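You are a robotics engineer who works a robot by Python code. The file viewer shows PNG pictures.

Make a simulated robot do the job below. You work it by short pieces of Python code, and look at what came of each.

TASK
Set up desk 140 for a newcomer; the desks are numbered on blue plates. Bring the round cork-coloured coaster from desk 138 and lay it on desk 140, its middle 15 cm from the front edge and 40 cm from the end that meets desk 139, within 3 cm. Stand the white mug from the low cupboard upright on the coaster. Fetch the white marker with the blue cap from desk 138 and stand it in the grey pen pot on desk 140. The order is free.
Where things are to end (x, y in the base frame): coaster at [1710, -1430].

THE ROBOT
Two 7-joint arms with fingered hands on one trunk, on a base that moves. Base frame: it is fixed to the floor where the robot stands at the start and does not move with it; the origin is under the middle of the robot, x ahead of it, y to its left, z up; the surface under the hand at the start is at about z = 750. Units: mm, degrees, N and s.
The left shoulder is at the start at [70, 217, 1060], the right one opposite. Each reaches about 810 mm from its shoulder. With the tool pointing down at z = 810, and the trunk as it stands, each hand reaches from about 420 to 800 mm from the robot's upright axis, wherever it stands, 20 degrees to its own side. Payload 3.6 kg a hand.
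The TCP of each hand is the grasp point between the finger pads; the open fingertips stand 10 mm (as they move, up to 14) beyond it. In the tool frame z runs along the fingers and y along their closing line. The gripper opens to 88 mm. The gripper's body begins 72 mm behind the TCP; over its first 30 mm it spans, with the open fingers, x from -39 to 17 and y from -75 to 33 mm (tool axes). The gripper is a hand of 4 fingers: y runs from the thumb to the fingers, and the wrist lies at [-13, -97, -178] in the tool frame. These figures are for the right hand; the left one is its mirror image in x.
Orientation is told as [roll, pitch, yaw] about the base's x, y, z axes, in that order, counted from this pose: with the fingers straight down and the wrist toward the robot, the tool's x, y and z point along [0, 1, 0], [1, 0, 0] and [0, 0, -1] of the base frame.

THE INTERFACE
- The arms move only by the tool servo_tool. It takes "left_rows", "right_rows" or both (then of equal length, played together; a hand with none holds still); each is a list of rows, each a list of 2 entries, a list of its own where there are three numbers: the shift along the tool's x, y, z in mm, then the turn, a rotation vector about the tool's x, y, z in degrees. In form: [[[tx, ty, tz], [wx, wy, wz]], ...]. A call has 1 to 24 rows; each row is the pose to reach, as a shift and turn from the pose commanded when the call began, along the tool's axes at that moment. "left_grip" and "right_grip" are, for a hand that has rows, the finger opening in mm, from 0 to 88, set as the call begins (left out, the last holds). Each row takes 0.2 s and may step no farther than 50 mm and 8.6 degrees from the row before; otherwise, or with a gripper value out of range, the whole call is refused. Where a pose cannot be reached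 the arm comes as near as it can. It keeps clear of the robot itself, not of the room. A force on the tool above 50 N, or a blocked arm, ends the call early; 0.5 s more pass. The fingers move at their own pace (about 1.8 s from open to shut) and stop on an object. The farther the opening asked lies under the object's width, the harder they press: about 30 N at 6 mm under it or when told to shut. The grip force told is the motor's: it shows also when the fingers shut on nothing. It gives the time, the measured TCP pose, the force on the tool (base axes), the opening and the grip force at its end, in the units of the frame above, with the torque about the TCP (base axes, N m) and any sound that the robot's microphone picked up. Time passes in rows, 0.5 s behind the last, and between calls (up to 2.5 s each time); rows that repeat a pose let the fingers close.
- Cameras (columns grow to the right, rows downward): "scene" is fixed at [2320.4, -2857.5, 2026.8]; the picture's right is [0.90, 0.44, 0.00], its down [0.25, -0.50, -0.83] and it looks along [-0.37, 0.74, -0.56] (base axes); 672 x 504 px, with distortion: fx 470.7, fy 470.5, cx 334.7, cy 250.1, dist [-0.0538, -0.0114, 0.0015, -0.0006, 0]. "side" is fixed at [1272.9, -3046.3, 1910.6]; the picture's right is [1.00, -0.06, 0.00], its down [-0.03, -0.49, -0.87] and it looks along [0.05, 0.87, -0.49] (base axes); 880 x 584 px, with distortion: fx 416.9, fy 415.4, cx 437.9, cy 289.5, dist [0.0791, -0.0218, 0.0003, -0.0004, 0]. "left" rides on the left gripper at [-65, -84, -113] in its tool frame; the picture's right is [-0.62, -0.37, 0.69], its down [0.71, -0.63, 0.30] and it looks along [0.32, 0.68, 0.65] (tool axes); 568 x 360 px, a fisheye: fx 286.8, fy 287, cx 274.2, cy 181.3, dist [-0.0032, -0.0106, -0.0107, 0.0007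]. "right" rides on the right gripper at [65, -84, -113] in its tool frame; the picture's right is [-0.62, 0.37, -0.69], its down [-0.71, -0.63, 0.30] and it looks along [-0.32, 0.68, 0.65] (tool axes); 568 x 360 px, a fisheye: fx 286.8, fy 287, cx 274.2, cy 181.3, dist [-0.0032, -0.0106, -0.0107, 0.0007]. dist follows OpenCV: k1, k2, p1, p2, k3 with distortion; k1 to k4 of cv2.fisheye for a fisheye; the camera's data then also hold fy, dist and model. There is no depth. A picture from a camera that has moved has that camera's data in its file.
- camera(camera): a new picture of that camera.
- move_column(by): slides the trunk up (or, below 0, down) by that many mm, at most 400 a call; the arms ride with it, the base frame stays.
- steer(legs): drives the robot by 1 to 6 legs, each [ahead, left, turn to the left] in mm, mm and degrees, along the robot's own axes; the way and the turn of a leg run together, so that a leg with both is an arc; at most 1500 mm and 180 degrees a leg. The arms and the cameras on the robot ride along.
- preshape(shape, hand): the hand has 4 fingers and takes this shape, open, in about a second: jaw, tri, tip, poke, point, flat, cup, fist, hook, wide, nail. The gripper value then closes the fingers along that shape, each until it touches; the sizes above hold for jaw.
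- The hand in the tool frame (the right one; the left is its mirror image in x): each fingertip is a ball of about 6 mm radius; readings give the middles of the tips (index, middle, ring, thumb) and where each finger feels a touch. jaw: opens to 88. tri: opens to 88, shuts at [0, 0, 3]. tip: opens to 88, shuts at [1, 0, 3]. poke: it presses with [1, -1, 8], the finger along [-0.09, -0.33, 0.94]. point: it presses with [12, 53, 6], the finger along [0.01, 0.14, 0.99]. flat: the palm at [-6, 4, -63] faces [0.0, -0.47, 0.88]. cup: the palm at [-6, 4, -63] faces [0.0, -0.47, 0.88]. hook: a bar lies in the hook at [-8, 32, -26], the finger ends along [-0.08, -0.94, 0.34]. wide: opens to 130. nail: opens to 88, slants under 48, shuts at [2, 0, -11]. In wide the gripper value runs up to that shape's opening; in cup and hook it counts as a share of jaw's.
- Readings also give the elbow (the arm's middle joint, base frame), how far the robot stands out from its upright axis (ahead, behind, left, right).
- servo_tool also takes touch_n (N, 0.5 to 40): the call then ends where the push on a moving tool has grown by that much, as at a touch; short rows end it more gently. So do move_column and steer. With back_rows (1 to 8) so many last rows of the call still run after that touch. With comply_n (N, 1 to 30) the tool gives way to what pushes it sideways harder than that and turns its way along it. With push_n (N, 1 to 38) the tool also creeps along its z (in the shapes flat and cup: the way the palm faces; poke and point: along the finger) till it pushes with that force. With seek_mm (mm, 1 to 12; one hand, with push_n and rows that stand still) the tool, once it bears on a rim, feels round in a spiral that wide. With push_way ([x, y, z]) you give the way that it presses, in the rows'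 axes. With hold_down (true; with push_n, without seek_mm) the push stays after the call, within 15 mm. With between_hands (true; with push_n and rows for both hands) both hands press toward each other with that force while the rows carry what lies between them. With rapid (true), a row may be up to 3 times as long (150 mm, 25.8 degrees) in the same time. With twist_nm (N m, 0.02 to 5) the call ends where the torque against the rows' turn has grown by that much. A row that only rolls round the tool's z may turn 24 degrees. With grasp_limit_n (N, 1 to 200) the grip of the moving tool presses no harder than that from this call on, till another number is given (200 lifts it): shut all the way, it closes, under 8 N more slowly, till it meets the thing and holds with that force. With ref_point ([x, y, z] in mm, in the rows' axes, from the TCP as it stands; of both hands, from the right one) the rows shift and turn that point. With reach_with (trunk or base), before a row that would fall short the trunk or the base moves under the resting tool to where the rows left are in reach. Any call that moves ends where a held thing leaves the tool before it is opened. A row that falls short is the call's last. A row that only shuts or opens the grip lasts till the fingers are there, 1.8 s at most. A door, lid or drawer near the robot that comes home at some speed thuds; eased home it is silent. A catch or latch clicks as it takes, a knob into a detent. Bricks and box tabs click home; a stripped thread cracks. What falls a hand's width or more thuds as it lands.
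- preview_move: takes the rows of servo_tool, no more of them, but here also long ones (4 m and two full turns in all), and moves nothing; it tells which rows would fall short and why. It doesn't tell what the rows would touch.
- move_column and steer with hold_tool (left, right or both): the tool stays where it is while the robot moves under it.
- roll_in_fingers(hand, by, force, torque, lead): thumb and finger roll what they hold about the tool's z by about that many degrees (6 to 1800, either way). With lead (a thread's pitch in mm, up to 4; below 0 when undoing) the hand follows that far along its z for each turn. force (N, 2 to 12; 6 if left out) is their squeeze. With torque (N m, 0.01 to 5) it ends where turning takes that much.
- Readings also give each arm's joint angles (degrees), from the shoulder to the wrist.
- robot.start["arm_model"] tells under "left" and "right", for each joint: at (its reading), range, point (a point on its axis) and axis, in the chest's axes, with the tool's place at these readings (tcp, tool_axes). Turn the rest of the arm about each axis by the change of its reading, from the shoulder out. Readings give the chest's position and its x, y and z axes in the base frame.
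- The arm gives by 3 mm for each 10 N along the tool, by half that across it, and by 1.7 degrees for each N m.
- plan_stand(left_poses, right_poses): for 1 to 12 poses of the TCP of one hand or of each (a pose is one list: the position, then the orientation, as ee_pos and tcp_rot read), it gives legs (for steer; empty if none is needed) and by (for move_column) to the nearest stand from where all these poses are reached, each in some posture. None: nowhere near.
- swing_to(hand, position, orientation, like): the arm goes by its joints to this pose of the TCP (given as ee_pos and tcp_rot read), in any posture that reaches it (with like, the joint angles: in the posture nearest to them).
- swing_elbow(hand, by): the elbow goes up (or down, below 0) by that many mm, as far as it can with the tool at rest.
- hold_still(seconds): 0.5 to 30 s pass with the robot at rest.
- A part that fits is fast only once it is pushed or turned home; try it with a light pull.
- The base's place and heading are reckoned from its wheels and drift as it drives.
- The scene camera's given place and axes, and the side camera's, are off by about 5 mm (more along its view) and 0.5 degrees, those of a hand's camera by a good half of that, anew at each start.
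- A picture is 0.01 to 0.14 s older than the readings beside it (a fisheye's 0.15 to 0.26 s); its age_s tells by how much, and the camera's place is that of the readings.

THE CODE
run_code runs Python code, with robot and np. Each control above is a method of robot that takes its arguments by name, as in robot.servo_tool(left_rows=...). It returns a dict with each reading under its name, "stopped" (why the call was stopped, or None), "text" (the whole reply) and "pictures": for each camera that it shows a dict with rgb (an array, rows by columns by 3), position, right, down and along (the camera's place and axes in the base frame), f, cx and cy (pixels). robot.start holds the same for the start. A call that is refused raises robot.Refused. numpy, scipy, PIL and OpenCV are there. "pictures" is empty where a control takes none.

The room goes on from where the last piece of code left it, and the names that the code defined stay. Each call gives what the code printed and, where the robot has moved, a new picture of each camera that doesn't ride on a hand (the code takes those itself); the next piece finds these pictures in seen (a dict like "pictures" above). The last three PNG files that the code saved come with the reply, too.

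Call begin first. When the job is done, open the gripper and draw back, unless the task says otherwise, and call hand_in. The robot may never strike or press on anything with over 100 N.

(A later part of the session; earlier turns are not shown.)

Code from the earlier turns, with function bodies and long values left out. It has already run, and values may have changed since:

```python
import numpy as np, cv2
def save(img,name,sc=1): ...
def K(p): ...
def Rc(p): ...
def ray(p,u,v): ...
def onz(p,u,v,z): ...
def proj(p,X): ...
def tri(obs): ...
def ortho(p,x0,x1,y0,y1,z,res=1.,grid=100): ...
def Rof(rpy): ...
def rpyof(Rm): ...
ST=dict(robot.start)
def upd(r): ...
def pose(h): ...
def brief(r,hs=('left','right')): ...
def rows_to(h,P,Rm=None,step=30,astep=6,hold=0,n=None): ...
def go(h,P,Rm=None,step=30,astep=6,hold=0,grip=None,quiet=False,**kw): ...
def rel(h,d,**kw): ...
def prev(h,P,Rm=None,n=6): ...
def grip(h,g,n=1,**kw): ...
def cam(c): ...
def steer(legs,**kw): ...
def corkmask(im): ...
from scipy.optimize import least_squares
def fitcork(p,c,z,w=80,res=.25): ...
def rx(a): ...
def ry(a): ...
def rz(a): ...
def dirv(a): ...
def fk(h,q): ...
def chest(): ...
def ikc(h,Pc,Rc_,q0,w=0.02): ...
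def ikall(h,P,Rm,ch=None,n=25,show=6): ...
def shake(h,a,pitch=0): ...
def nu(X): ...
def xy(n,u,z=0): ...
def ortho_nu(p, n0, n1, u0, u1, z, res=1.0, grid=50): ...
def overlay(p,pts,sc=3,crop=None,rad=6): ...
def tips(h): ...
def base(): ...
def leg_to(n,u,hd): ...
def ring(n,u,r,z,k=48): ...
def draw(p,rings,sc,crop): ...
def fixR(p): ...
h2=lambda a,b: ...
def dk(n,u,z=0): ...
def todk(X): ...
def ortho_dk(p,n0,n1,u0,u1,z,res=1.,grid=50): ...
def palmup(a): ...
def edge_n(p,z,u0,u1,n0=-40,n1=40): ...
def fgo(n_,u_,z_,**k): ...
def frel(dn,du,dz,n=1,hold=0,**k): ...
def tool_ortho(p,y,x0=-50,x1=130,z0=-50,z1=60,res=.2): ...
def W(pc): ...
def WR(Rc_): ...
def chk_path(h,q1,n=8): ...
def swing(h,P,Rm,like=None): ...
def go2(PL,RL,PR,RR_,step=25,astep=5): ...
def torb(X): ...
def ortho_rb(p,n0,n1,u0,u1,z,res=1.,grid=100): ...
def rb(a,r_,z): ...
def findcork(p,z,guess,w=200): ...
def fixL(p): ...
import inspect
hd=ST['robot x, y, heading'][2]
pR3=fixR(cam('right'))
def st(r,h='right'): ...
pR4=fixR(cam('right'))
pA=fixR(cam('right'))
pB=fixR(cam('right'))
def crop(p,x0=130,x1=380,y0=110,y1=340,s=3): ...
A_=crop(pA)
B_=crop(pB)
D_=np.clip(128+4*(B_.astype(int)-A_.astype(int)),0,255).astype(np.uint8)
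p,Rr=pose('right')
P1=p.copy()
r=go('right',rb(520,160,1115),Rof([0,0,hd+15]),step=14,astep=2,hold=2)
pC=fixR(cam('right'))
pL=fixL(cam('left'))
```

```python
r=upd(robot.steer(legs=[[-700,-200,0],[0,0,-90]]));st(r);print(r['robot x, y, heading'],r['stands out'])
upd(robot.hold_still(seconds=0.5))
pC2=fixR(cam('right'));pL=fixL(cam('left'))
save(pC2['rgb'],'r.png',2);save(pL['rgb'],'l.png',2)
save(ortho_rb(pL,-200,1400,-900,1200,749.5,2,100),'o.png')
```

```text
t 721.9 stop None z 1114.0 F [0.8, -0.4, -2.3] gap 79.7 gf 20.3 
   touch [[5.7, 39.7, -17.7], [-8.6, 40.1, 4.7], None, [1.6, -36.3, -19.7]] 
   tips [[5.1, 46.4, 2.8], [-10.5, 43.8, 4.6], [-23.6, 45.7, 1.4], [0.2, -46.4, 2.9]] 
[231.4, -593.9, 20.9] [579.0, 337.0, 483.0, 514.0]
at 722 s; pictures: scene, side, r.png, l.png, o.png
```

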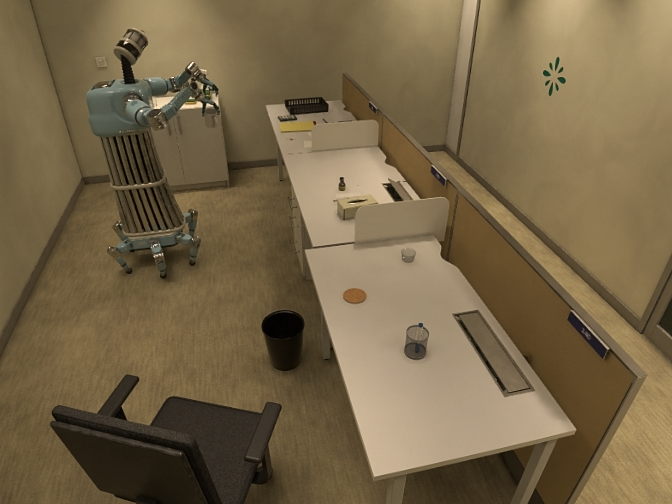

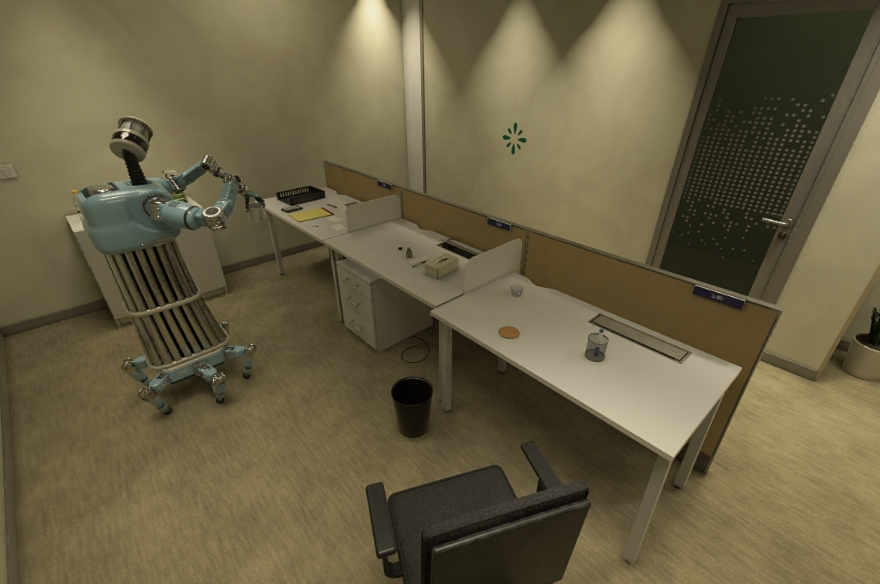

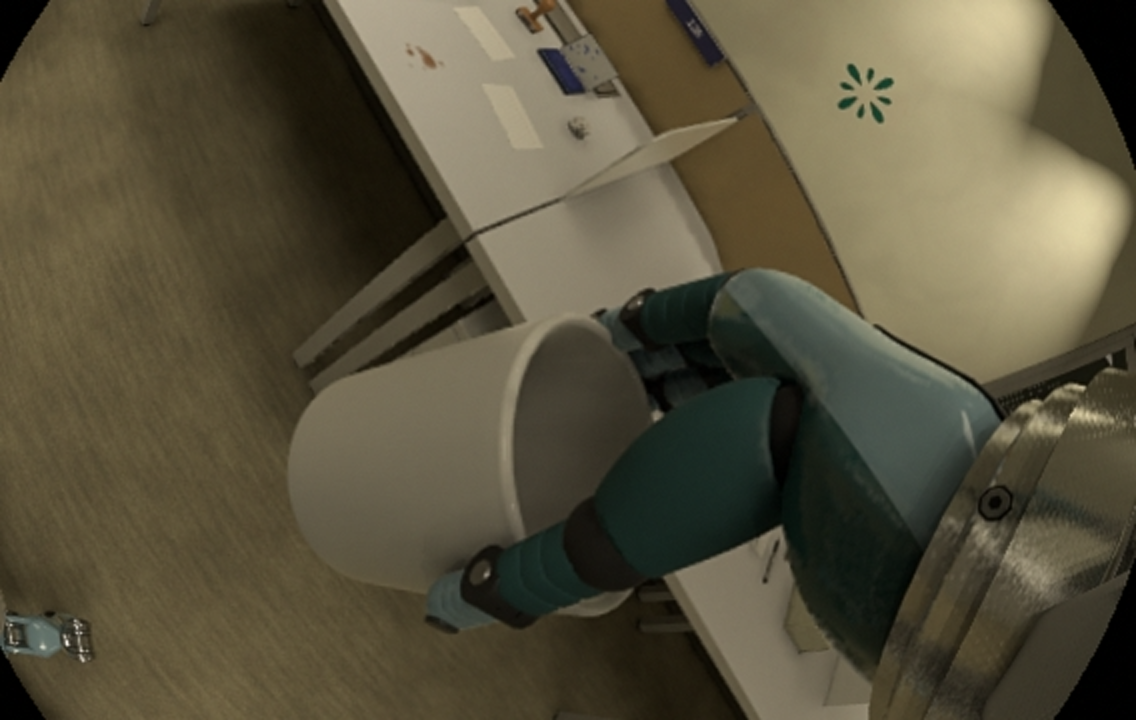

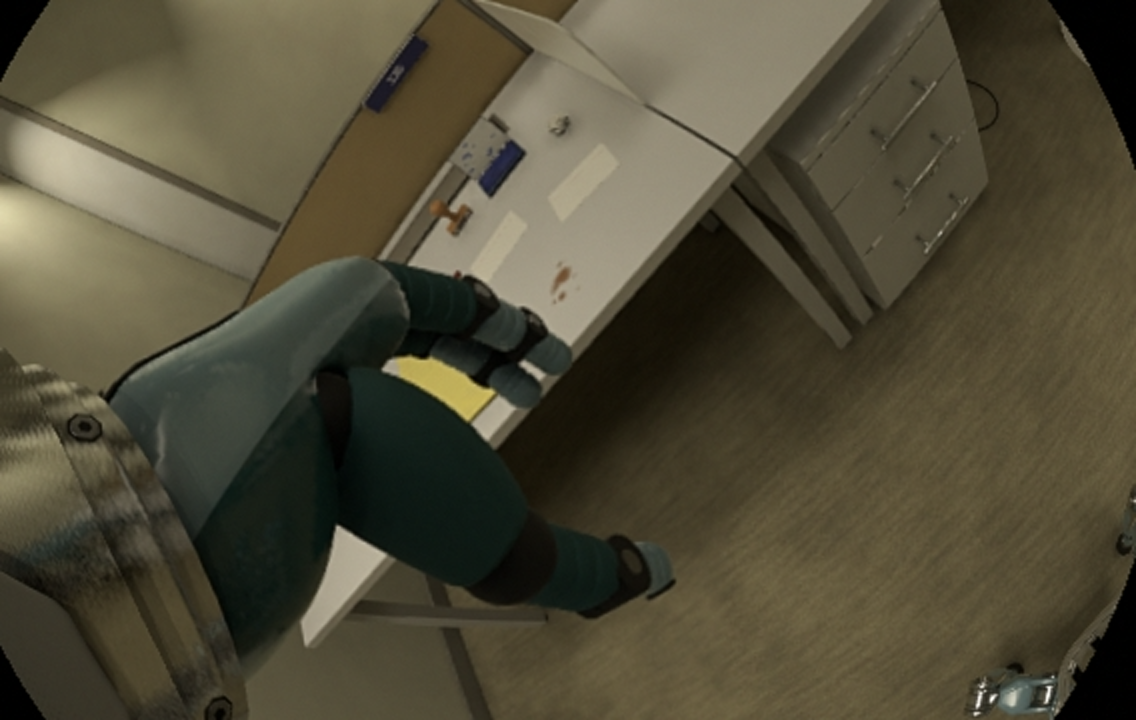

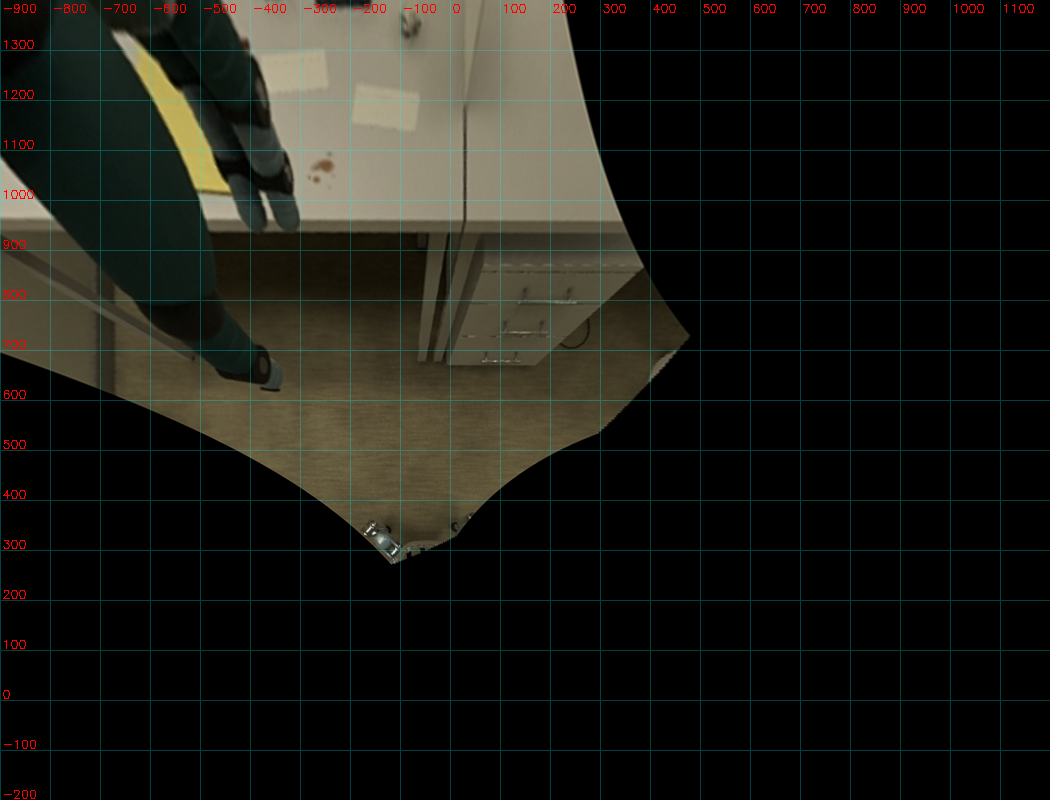

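```python
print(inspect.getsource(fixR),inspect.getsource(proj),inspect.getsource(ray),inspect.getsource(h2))
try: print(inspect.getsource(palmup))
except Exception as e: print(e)
def cropg(p,x0=135,x1=345,y0=145,y1=315,s=5):
    im=cv2.resize(p['rgb'][y0:y1,x0:x1],None,fx=s,fy=s,interpolation=cv2.INTER_CUBIC)
    return np.clip((im.astype(float)-20)*1.6,0,255).astype(np.uint8)
save(cropg(pR3),'a.png');save(cropg(pC),'b.png');save(cropg(pC2),'c.png')
```

```text
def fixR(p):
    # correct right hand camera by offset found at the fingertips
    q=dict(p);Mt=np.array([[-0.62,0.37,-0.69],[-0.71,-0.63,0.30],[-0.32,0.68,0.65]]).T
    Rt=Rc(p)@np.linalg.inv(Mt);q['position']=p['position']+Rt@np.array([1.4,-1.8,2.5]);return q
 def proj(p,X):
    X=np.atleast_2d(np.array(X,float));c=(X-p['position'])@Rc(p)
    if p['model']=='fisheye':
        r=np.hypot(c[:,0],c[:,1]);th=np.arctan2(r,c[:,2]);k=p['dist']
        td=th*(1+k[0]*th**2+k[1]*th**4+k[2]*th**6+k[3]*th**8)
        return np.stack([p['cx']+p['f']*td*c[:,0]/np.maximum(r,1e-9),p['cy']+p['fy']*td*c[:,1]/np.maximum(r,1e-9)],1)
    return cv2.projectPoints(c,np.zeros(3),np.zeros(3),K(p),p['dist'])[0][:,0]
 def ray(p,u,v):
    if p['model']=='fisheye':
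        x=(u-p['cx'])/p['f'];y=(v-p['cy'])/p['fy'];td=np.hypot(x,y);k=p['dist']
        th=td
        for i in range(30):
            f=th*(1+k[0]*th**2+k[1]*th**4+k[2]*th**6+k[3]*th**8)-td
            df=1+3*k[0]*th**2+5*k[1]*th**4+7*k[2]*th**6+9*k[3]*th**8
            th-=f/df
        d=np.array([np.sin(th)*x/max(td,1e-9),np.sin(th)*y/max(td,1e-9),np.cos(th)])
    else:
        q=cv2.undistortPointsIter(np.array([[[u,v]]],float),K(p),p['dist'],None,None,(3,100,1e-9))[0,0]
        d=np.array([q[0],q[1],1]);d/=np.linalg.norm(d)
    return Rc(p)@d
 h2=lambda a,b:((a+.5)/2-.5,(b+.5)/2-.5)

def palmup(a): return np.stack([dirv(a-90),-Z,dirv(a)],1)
at 722 s; pictures: a.png, b.png, c.png
```

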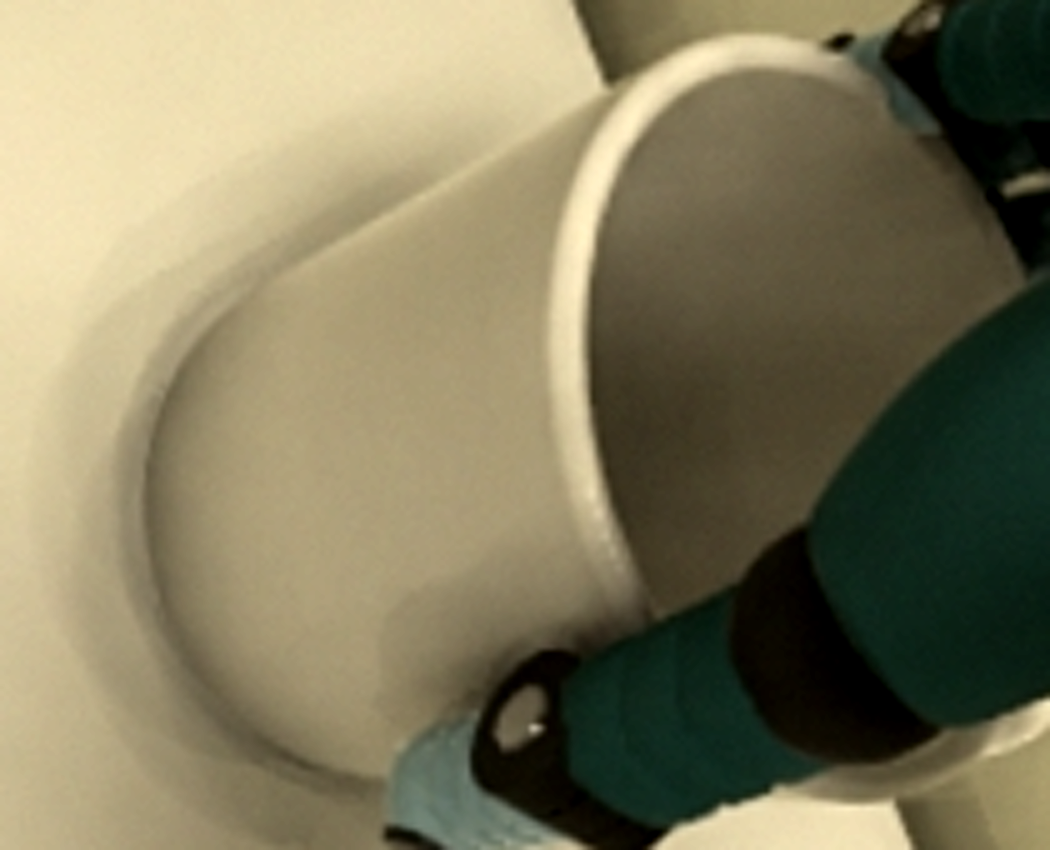

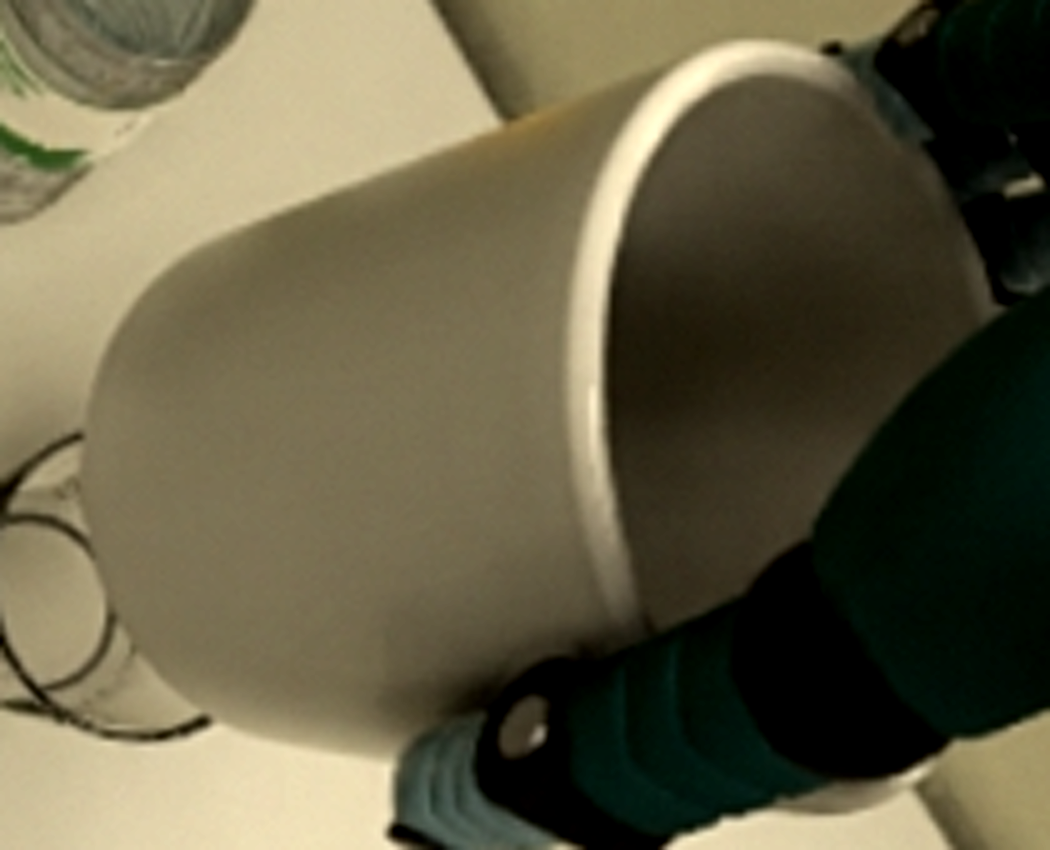

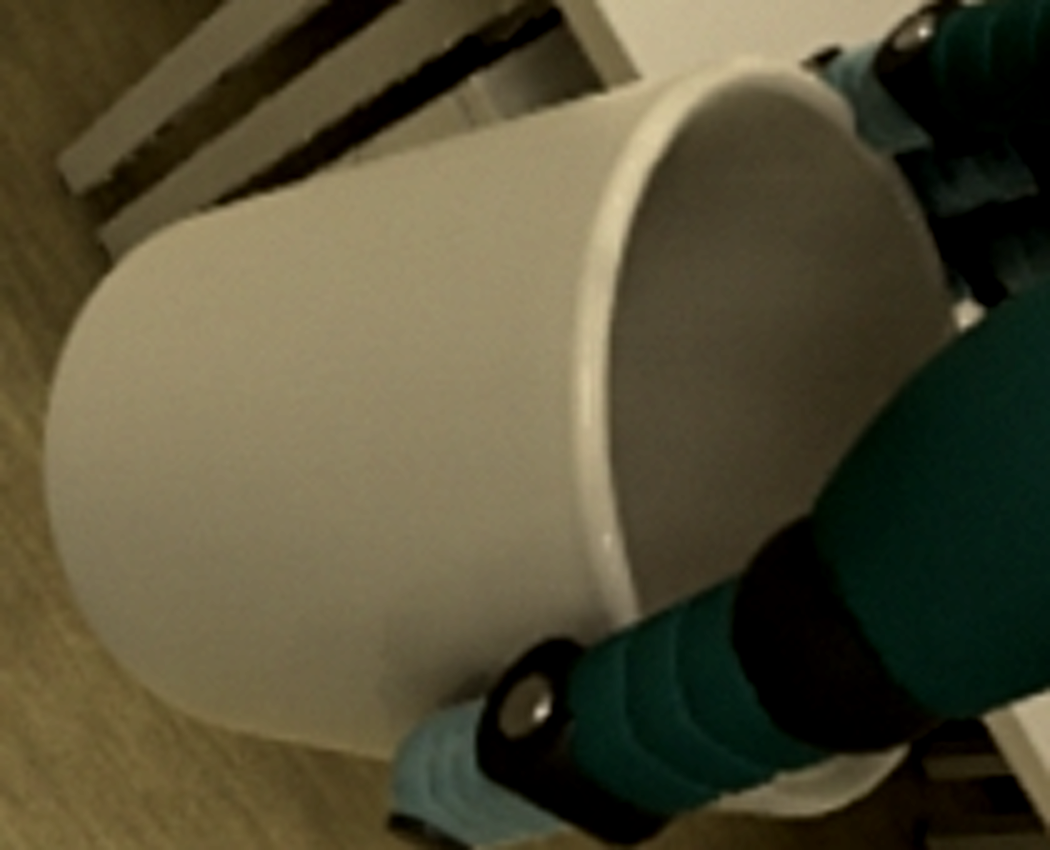

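```python
p_,R_=pose('right')
TC=dict(pC2)
for k in('right','down','along'): TC[k]=R_.T@np.array(pC2[k])
TC['position']=R_.T@(pC2['position']-p_);print(TC['position'])
c5=lambda pts:np.array([[(a+.5)/5-.5+135,(b+.5)/5-.5+145] for a,b in pts])
def mugaxes(q): 
    a=np.array([np.tan(np.radians(q[3])),np.tan(np.radians(q[4])),1]);a/=np.linalg.norm(a)
    e1=np.cross([0,1,0],a);e1/=np.linalg.norm(e1);return e1,np.cross(a,e1),a
th_=np.linspace(0,2*np.pi,240)
def circ(q,r,d):
    e1,e2,a=mugaxes(q);return q[:3]+d*a+r*(np.outer(np.cos(th_),e1)+np.outer(np.sin(th_),e2))
def sdist(poly,pts):
    poly=poly.astype(np.float32);return np.array([cv2.pointPolygonTest(poly*20,(float(a*20),float(b*20)),True)/20 for a,b in pts])
def mugres(q,sil,inn,g):
    rt,rbm,h,ri=g
    hull=cv2.convexHull(np.vstack([proj(TC,circ(q,rt,2)),proj(TC,circ(q,rt-2,0)),proj(TC,circ(q,rbm,h))]).astype(np.float32))[:,0]
    return np.r_[sdist(hull,sil),sdist(proj(TC,circ(q,ri,0.5)),inn)]
DA=(c5([(147,500),(160,410),(200,340),(280,272),(400,205),(520,140),(610,90),(680,48),(750,34),(820,44),(940,135),(990,200),(1025,270),(160,600),(200,680),(260,742),(340,775)]),c5([(590,340),(600,230),(630,150),(690,88),(750,68),(597,450),(620,540),(648,600)]))
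DB=(c5([(83,470),(95,380),(130,305),(200,245),(350,185),(500,127),(660,68),(750,40),(820,52),(925,160),(965,230),(992,295),(100,580),(140,655),(210,718),(300,745),(380,757)]),c5([(607,370),(615,270),(645,170),(700,100),(760,73),(612,470),(628,560),(648,620)]))
DC=(c5([(45,470),(60,360),(100,280),(170,226),(330,170),(480,127),(620,87),(740,58),(800,66),(900,178),(935,250),(955,320),(65,570),(110,655),(190,715),(290,740),(380,757)]),c5([(610,370),(620,260),(650,175),(695,110),(750,82),(612,470),(625,560),(637,610)]))
def allres(x):
    return np.r_[mugres(x[0:5],*DA,x[15:]),mugres(x[5:10],*DB,x[15:]),mugres(x[10:15],*DC,x[15:]),(x[15]-38.3)*3,x[3]*.5,x[4]*.5]
x0=np.r_[-3,0,-25,0,0, -3,0,-23,6,0, -3,0,-20,10,0, 38.3,36,95,35]
f=least_squares(allres,x0,diff_step=None,x_scale=1,jac=lambda x:np.stack([(allres(x+.05*e)-allres(x-.05*e))/.1 for e in np.eye(len(x))],1))
print(f.x[:15].reshape(3,5).round(1),f.x[15:].round(1),np.std(f.fun))
MG=f.x[15:];qM=f.x[10:15]
```

```text
[  67.   -85.7 -110.6]
[[ -1.6  -2.2 -28.7   1.1   0.2]
 [ -2.5  -2.4 -25.5   8.9  -0.8]
 [ -3.3  -1.6 -21.3  13.   -2.6]] [38.3 35.5 84.3 34.9] 0.3924478530252737
at 722 s; pictures: none, as the robot has not moved
```

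```python
r=upd(robot.steer(legs=[[370,-120,0]]));st(r);print(r['robot x, y, heading'],r['stands out'])
upd(robot.hold_still(seconds=0.5))
pC3=fixR(cam('right'));pL=fixL(cam('left'))
save(cropg(pC3),'c.png');save(pC3['rgb'],'r.png',2)
save(np.hstack([ortho_rb(pL,400,1200,-300,500,749.5,1.2,100),ortho_rb(pC3,400,1200,-300,500,749.5,1.2,100)]),'o.png')
```

```text
t 728.2 stop None z 1115.4 F [0.1, 0.1, -2.6] gap 79.0 gf 20.2 
   touch [[6.1, 39.3, -16.9], [-7.8, 40.5, 4.0], None, [0.2, -35.9, -19.8]] 
   tips [[5.1, 46.4, 2.8], [-8.8, 44.4, 5.1], [-23.6, 45.7, 1.4], [-0.9, -44.1, 3.3]] 
[612.4, -579.9, 20.0] [580.0, 324.0, 484.0, 513.0]
at 729 s; pictures: scene, side, c.png, r.png, o.png
```

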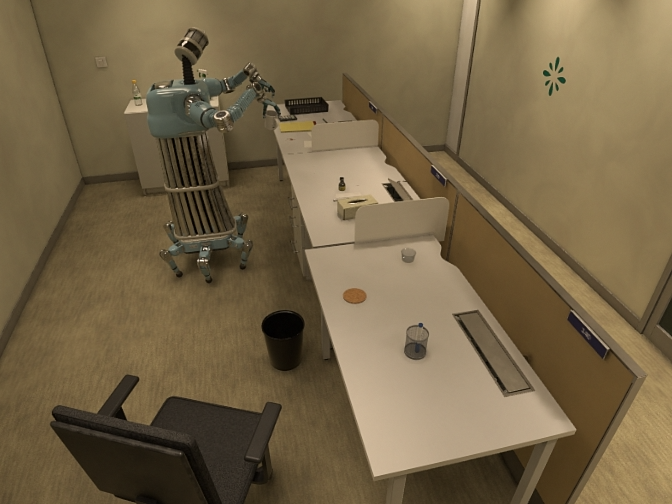

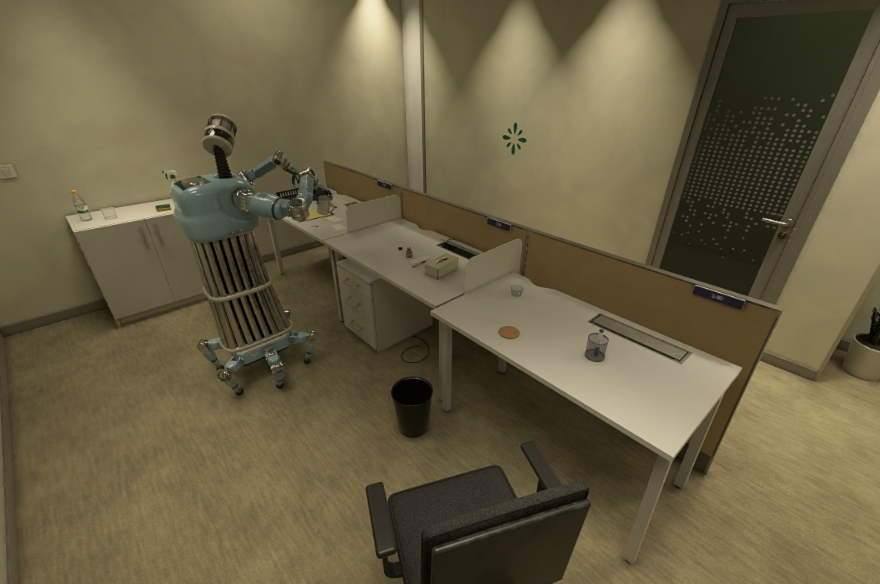

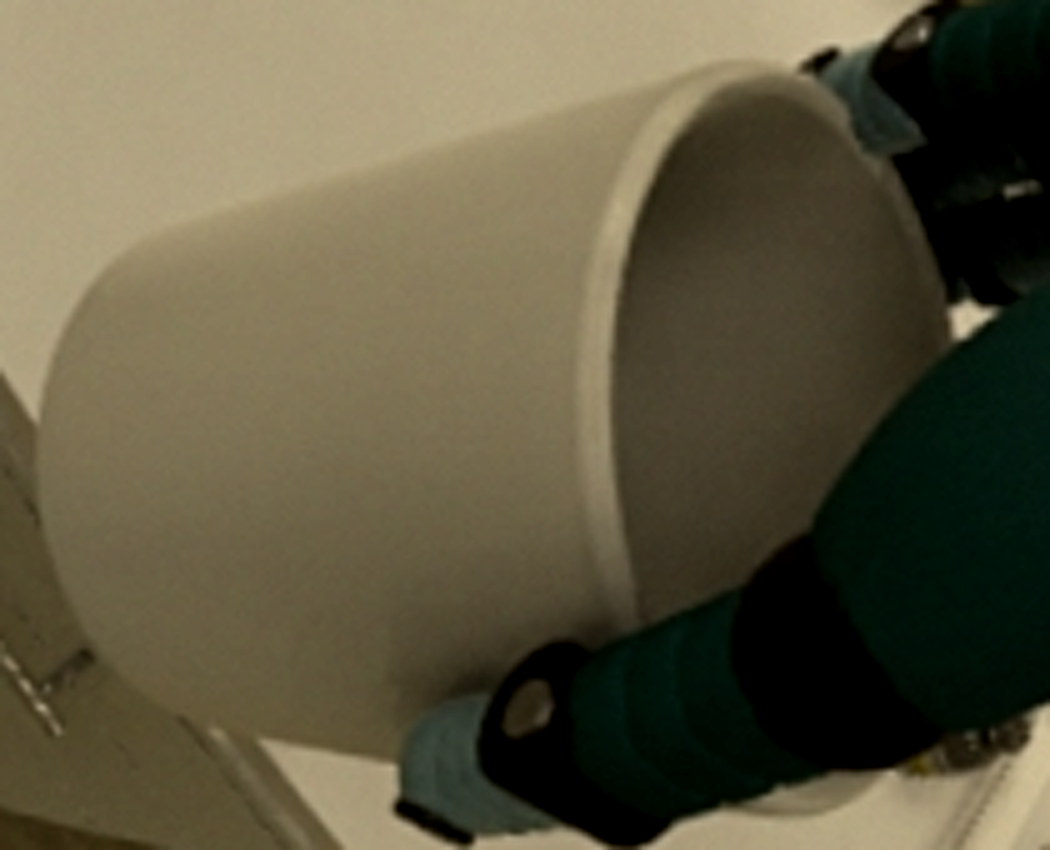

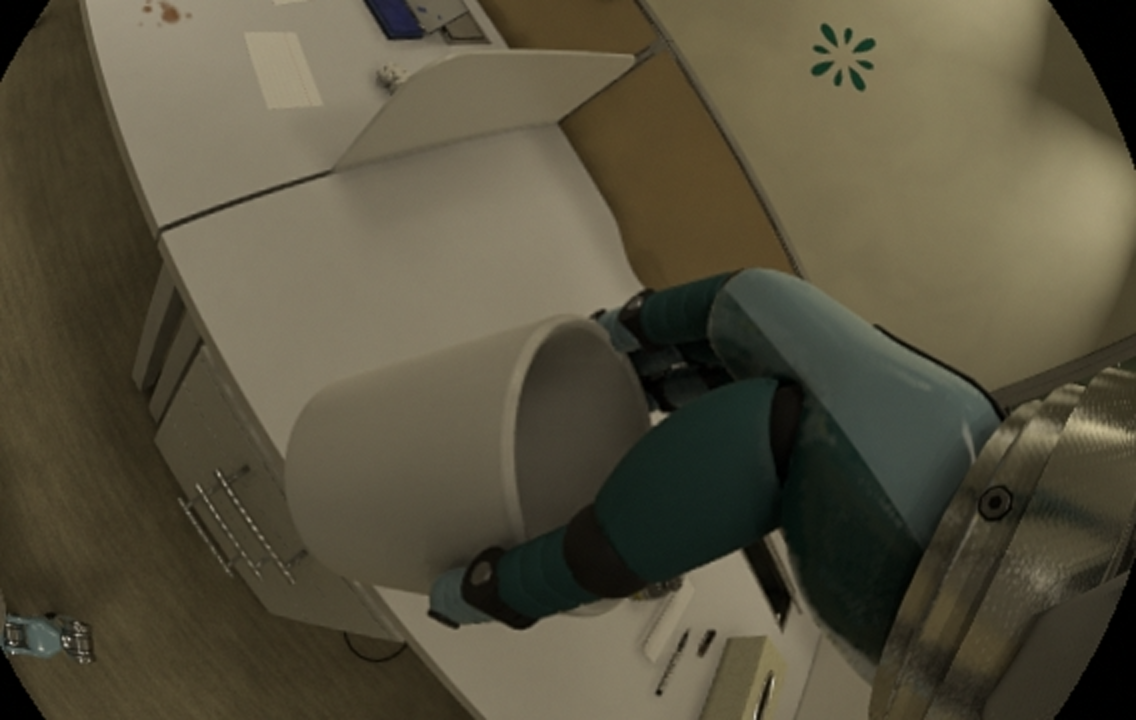

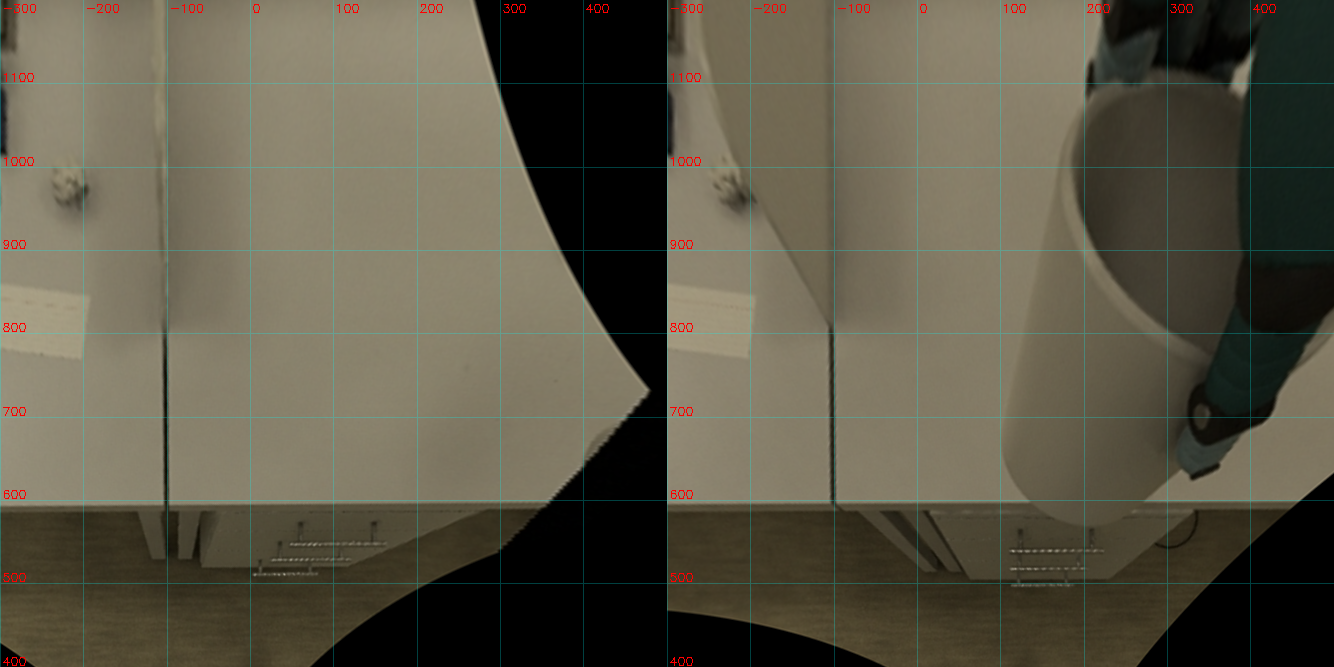

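```python
from scipy.spatial.transform import Rotation as Rot_
def upright(q,yaw):
    a=mugaxes(q)[2];v=np.cross(a,[0,0,1]);ang=np.arcsin(np.linalg.norm(v))
    return Rof([0,0,yaw])@Rot_.from_rotvec(v/np.linalg.norm(v)*ang).as_matrix()
hd=ST['robot x, y, heading'][2]
qM=np.array([-3.5,-1.5,-20.5,14,-2.7])
Ru=upright(qM,hd+15);print(Ru@mugaxes(qM)[2],rpyof(Ru))
r=go('right',rb(700,170,1000),Ru,step=16,astep=1.5,hold=1,quiet=True);st(r)
r=upd(robot.move_column(by=-140));st(r);brief(r)
upd(robot.hold_still(seconds=0.5))
pC4=fixR(cam('right'));pL=fixL(cam('left'))
save(cropg(pC4),'c.png');save(pC4['rgb'],'r.png',2);save(pL['rgb'],'l.png',2)
```

```text
[ 0.  0. -1.] [-14.   -2.6  35.3]
t 732.3 stop None z 1001.5 F [-0.3, 0.4, -3.2] gap 78.3 gf 19.9 
   touch [[6.3, 38.4, -17.2], [-8.2, 39.0, 3.9], None, [-0.2, -36.1, -19.6]] 
   tips [[5.4, 45.0, 2.8], [-8.8, 44.4, 5.1], [-23.6, 45.7, 1.4], [-0.9, -44.1, 3.3]] 
t 734.7 stop None z 863.0 F [-0.7, 0.5, -3.8] gap 80.1 gf 19.4 
   touch [[6.2, 39.1, -16.2], [-8.2, 40.2, 3.9], None, [0.9, -35.7, -18.6]] 
   tips [[5.0, 46.3, 2.7], [-8.8, 44.4, 5.1], [-23.6, 45.7, 1.4], [1.0, -46.1, 2.8]] 
t=734.7 stop=None base=[612.6, -579.9, 20.0] chestz=1073.3
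  left pos [1051.3, -260.8, 1008.6] rot [-0.2, -0.2, 19.8] F [-0.6, -0.3, 0.1] T [-0.01, -0.02, 0.01] gap 59.8 gf 0.2
     J [73.1, 47.7, -51.1, 115.1, 57.4, -98.1, 52.9] elb [730.7, -102.4, 1031.2]
  right pos [1327.3, -499.7, 863.0] rot [-14.1, -2.7, 35.2] F [-0.7, 0.5, -3.8] T [-0.02, 0.01, -0.02] gap 80.1 gf 19.4
     J [76.5, 31.6, -75.4, 70.7, 48.3, -61.4, 24.1] elb [1026.8, -792.1, 1018.1]
  * right_touch: [[6.2, 39.1, -16.2], [-8.2, 40.2, 3.9], None, [0.9, -35.7, -18.6]]
at 735 s; pictures: scene, side, c.png, r.png, l.png
```

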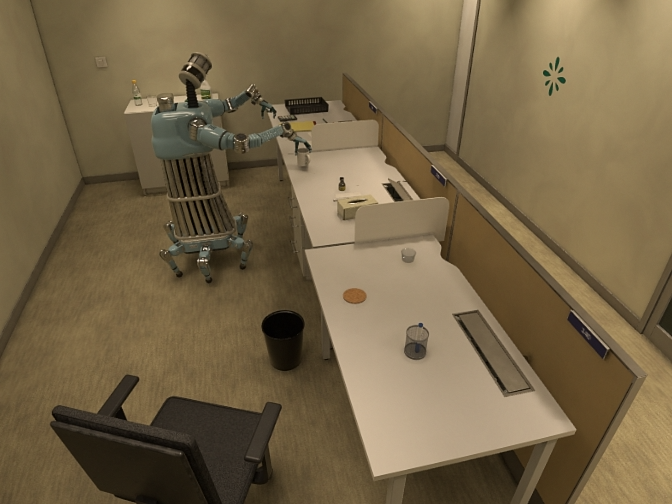

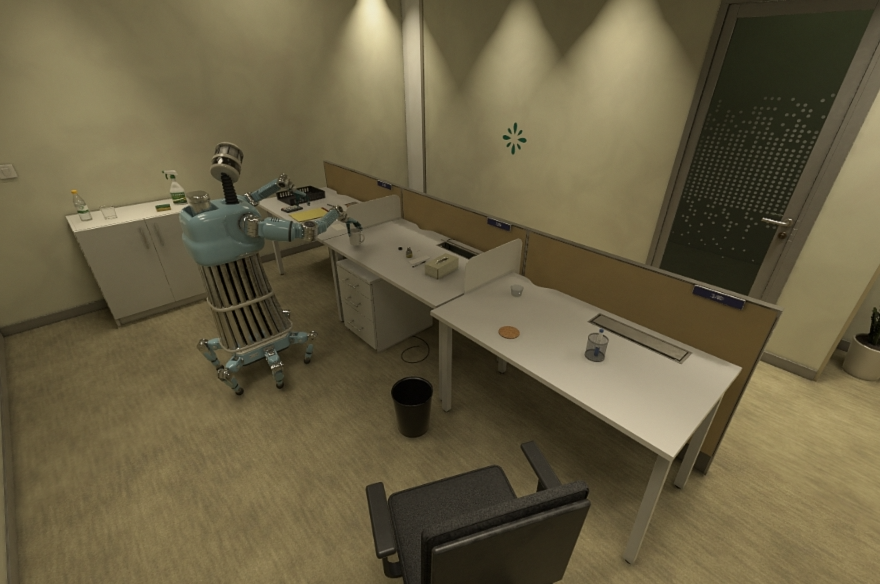

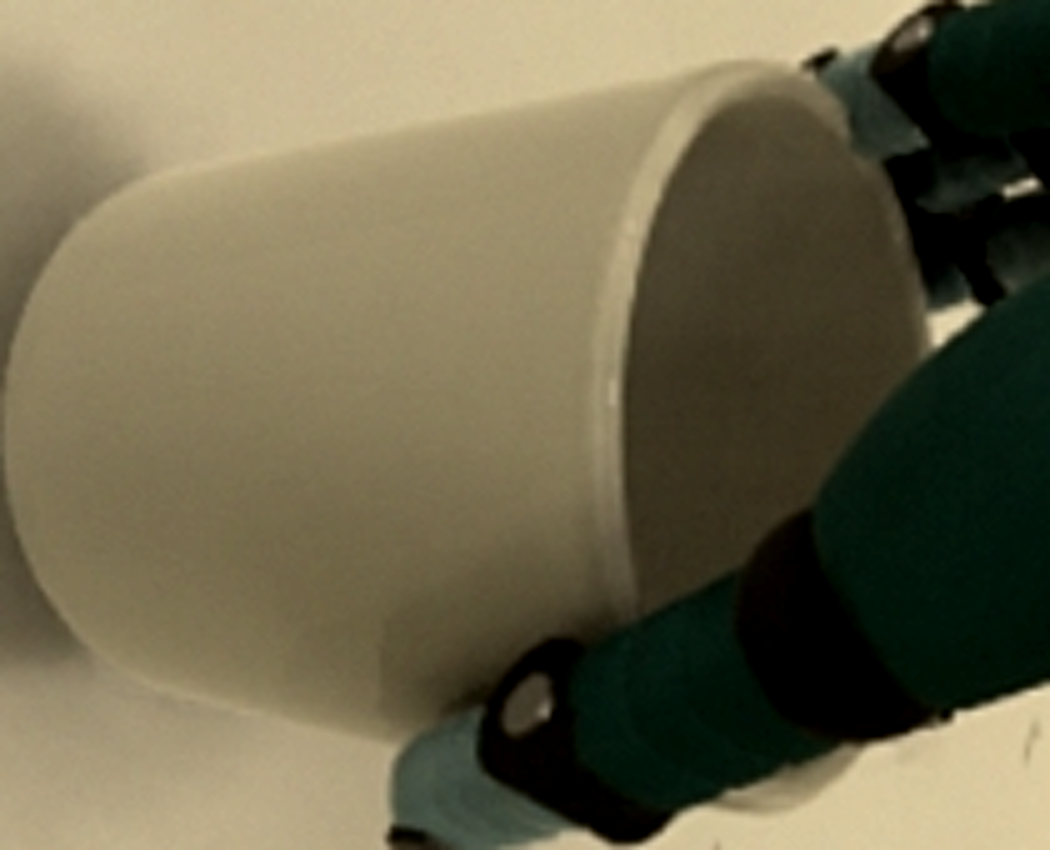

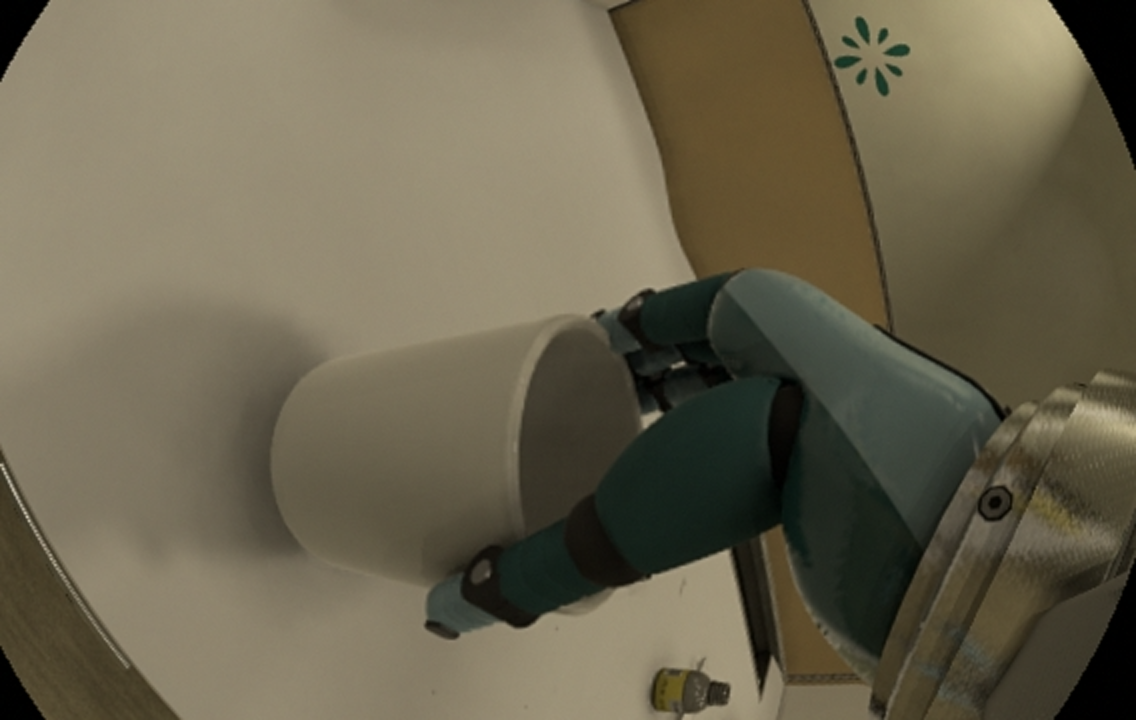

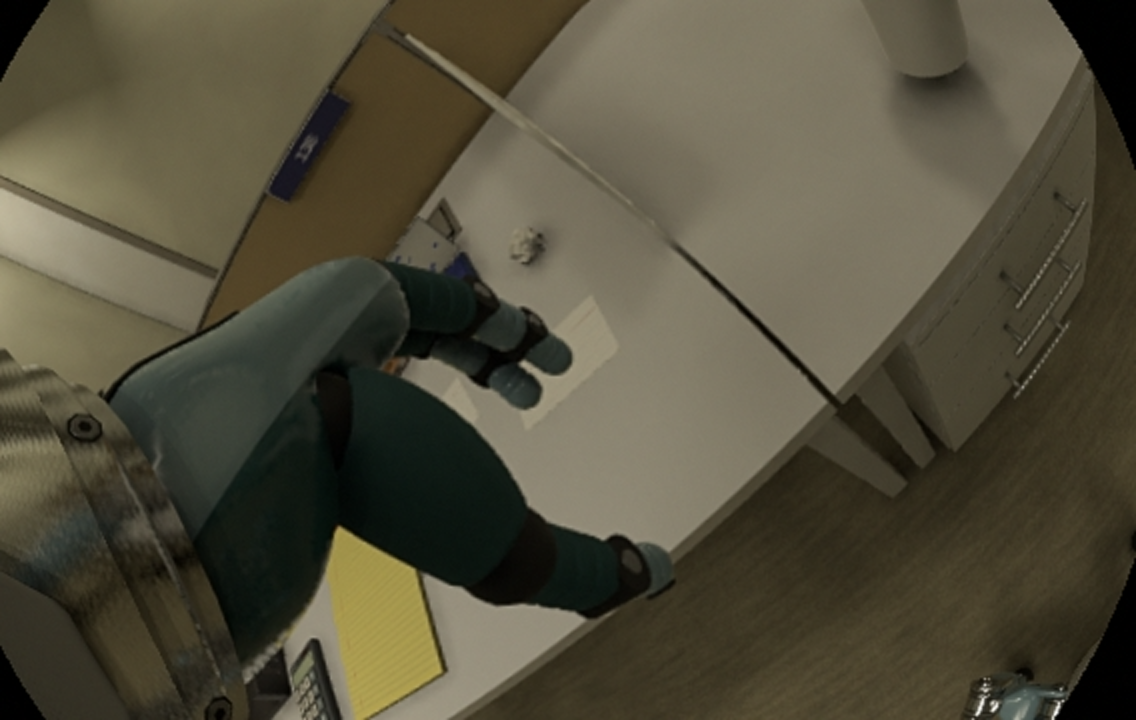

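```python
r=rel('right',[0,0,-60],step=3,touch_n=2.0,quiet=True);st(r)
r=upd(robot.hold_still(seconds=0.5));st(r)
pC5=fixR(cam('right'));pL=fixL(cam('left'))
save(cropg(pC5),'c.png');save(pL['rgb'],'l.png',2)
```

```text
t 738.2 stop stopped in row 13 (right hand): the force on the tool changed by as much as was asked; the commanded pose now lies on the row's line, as far along as the tool got z 831.9 F [-0.2, -0.2, -3.3] gap 80.4 gf 19.6 
   touch [[5.9, 39.1, -16.2], [-8.4, 40.0, 4.4], None, [0.2, -36.0, -19.6]] 
   tips [[5.1, 45.6, 2.7], [-8.8, 44.4, 5.1], [-23.6, 45.7, 1.4], [0.2, -46.8, 2.1]] 
t 738.7 stop None z 831.9 F [0.09, 0.64, -2.22] gap 80.4 gf 20.1 
   touch [[6.1, 39.8, -15.9], [-8.1, 40.3, 4.0], None, [0.5, -35.8, -19.4]] 
   tips [[5.1, 45.6, 2.7], [-8.8, 44.4, 5.1], [-23.6, 45.7, 1.4], [0.2, -46.8, 2.1]]
at 739 s; pictures: scene, side, c.png, l.png
```

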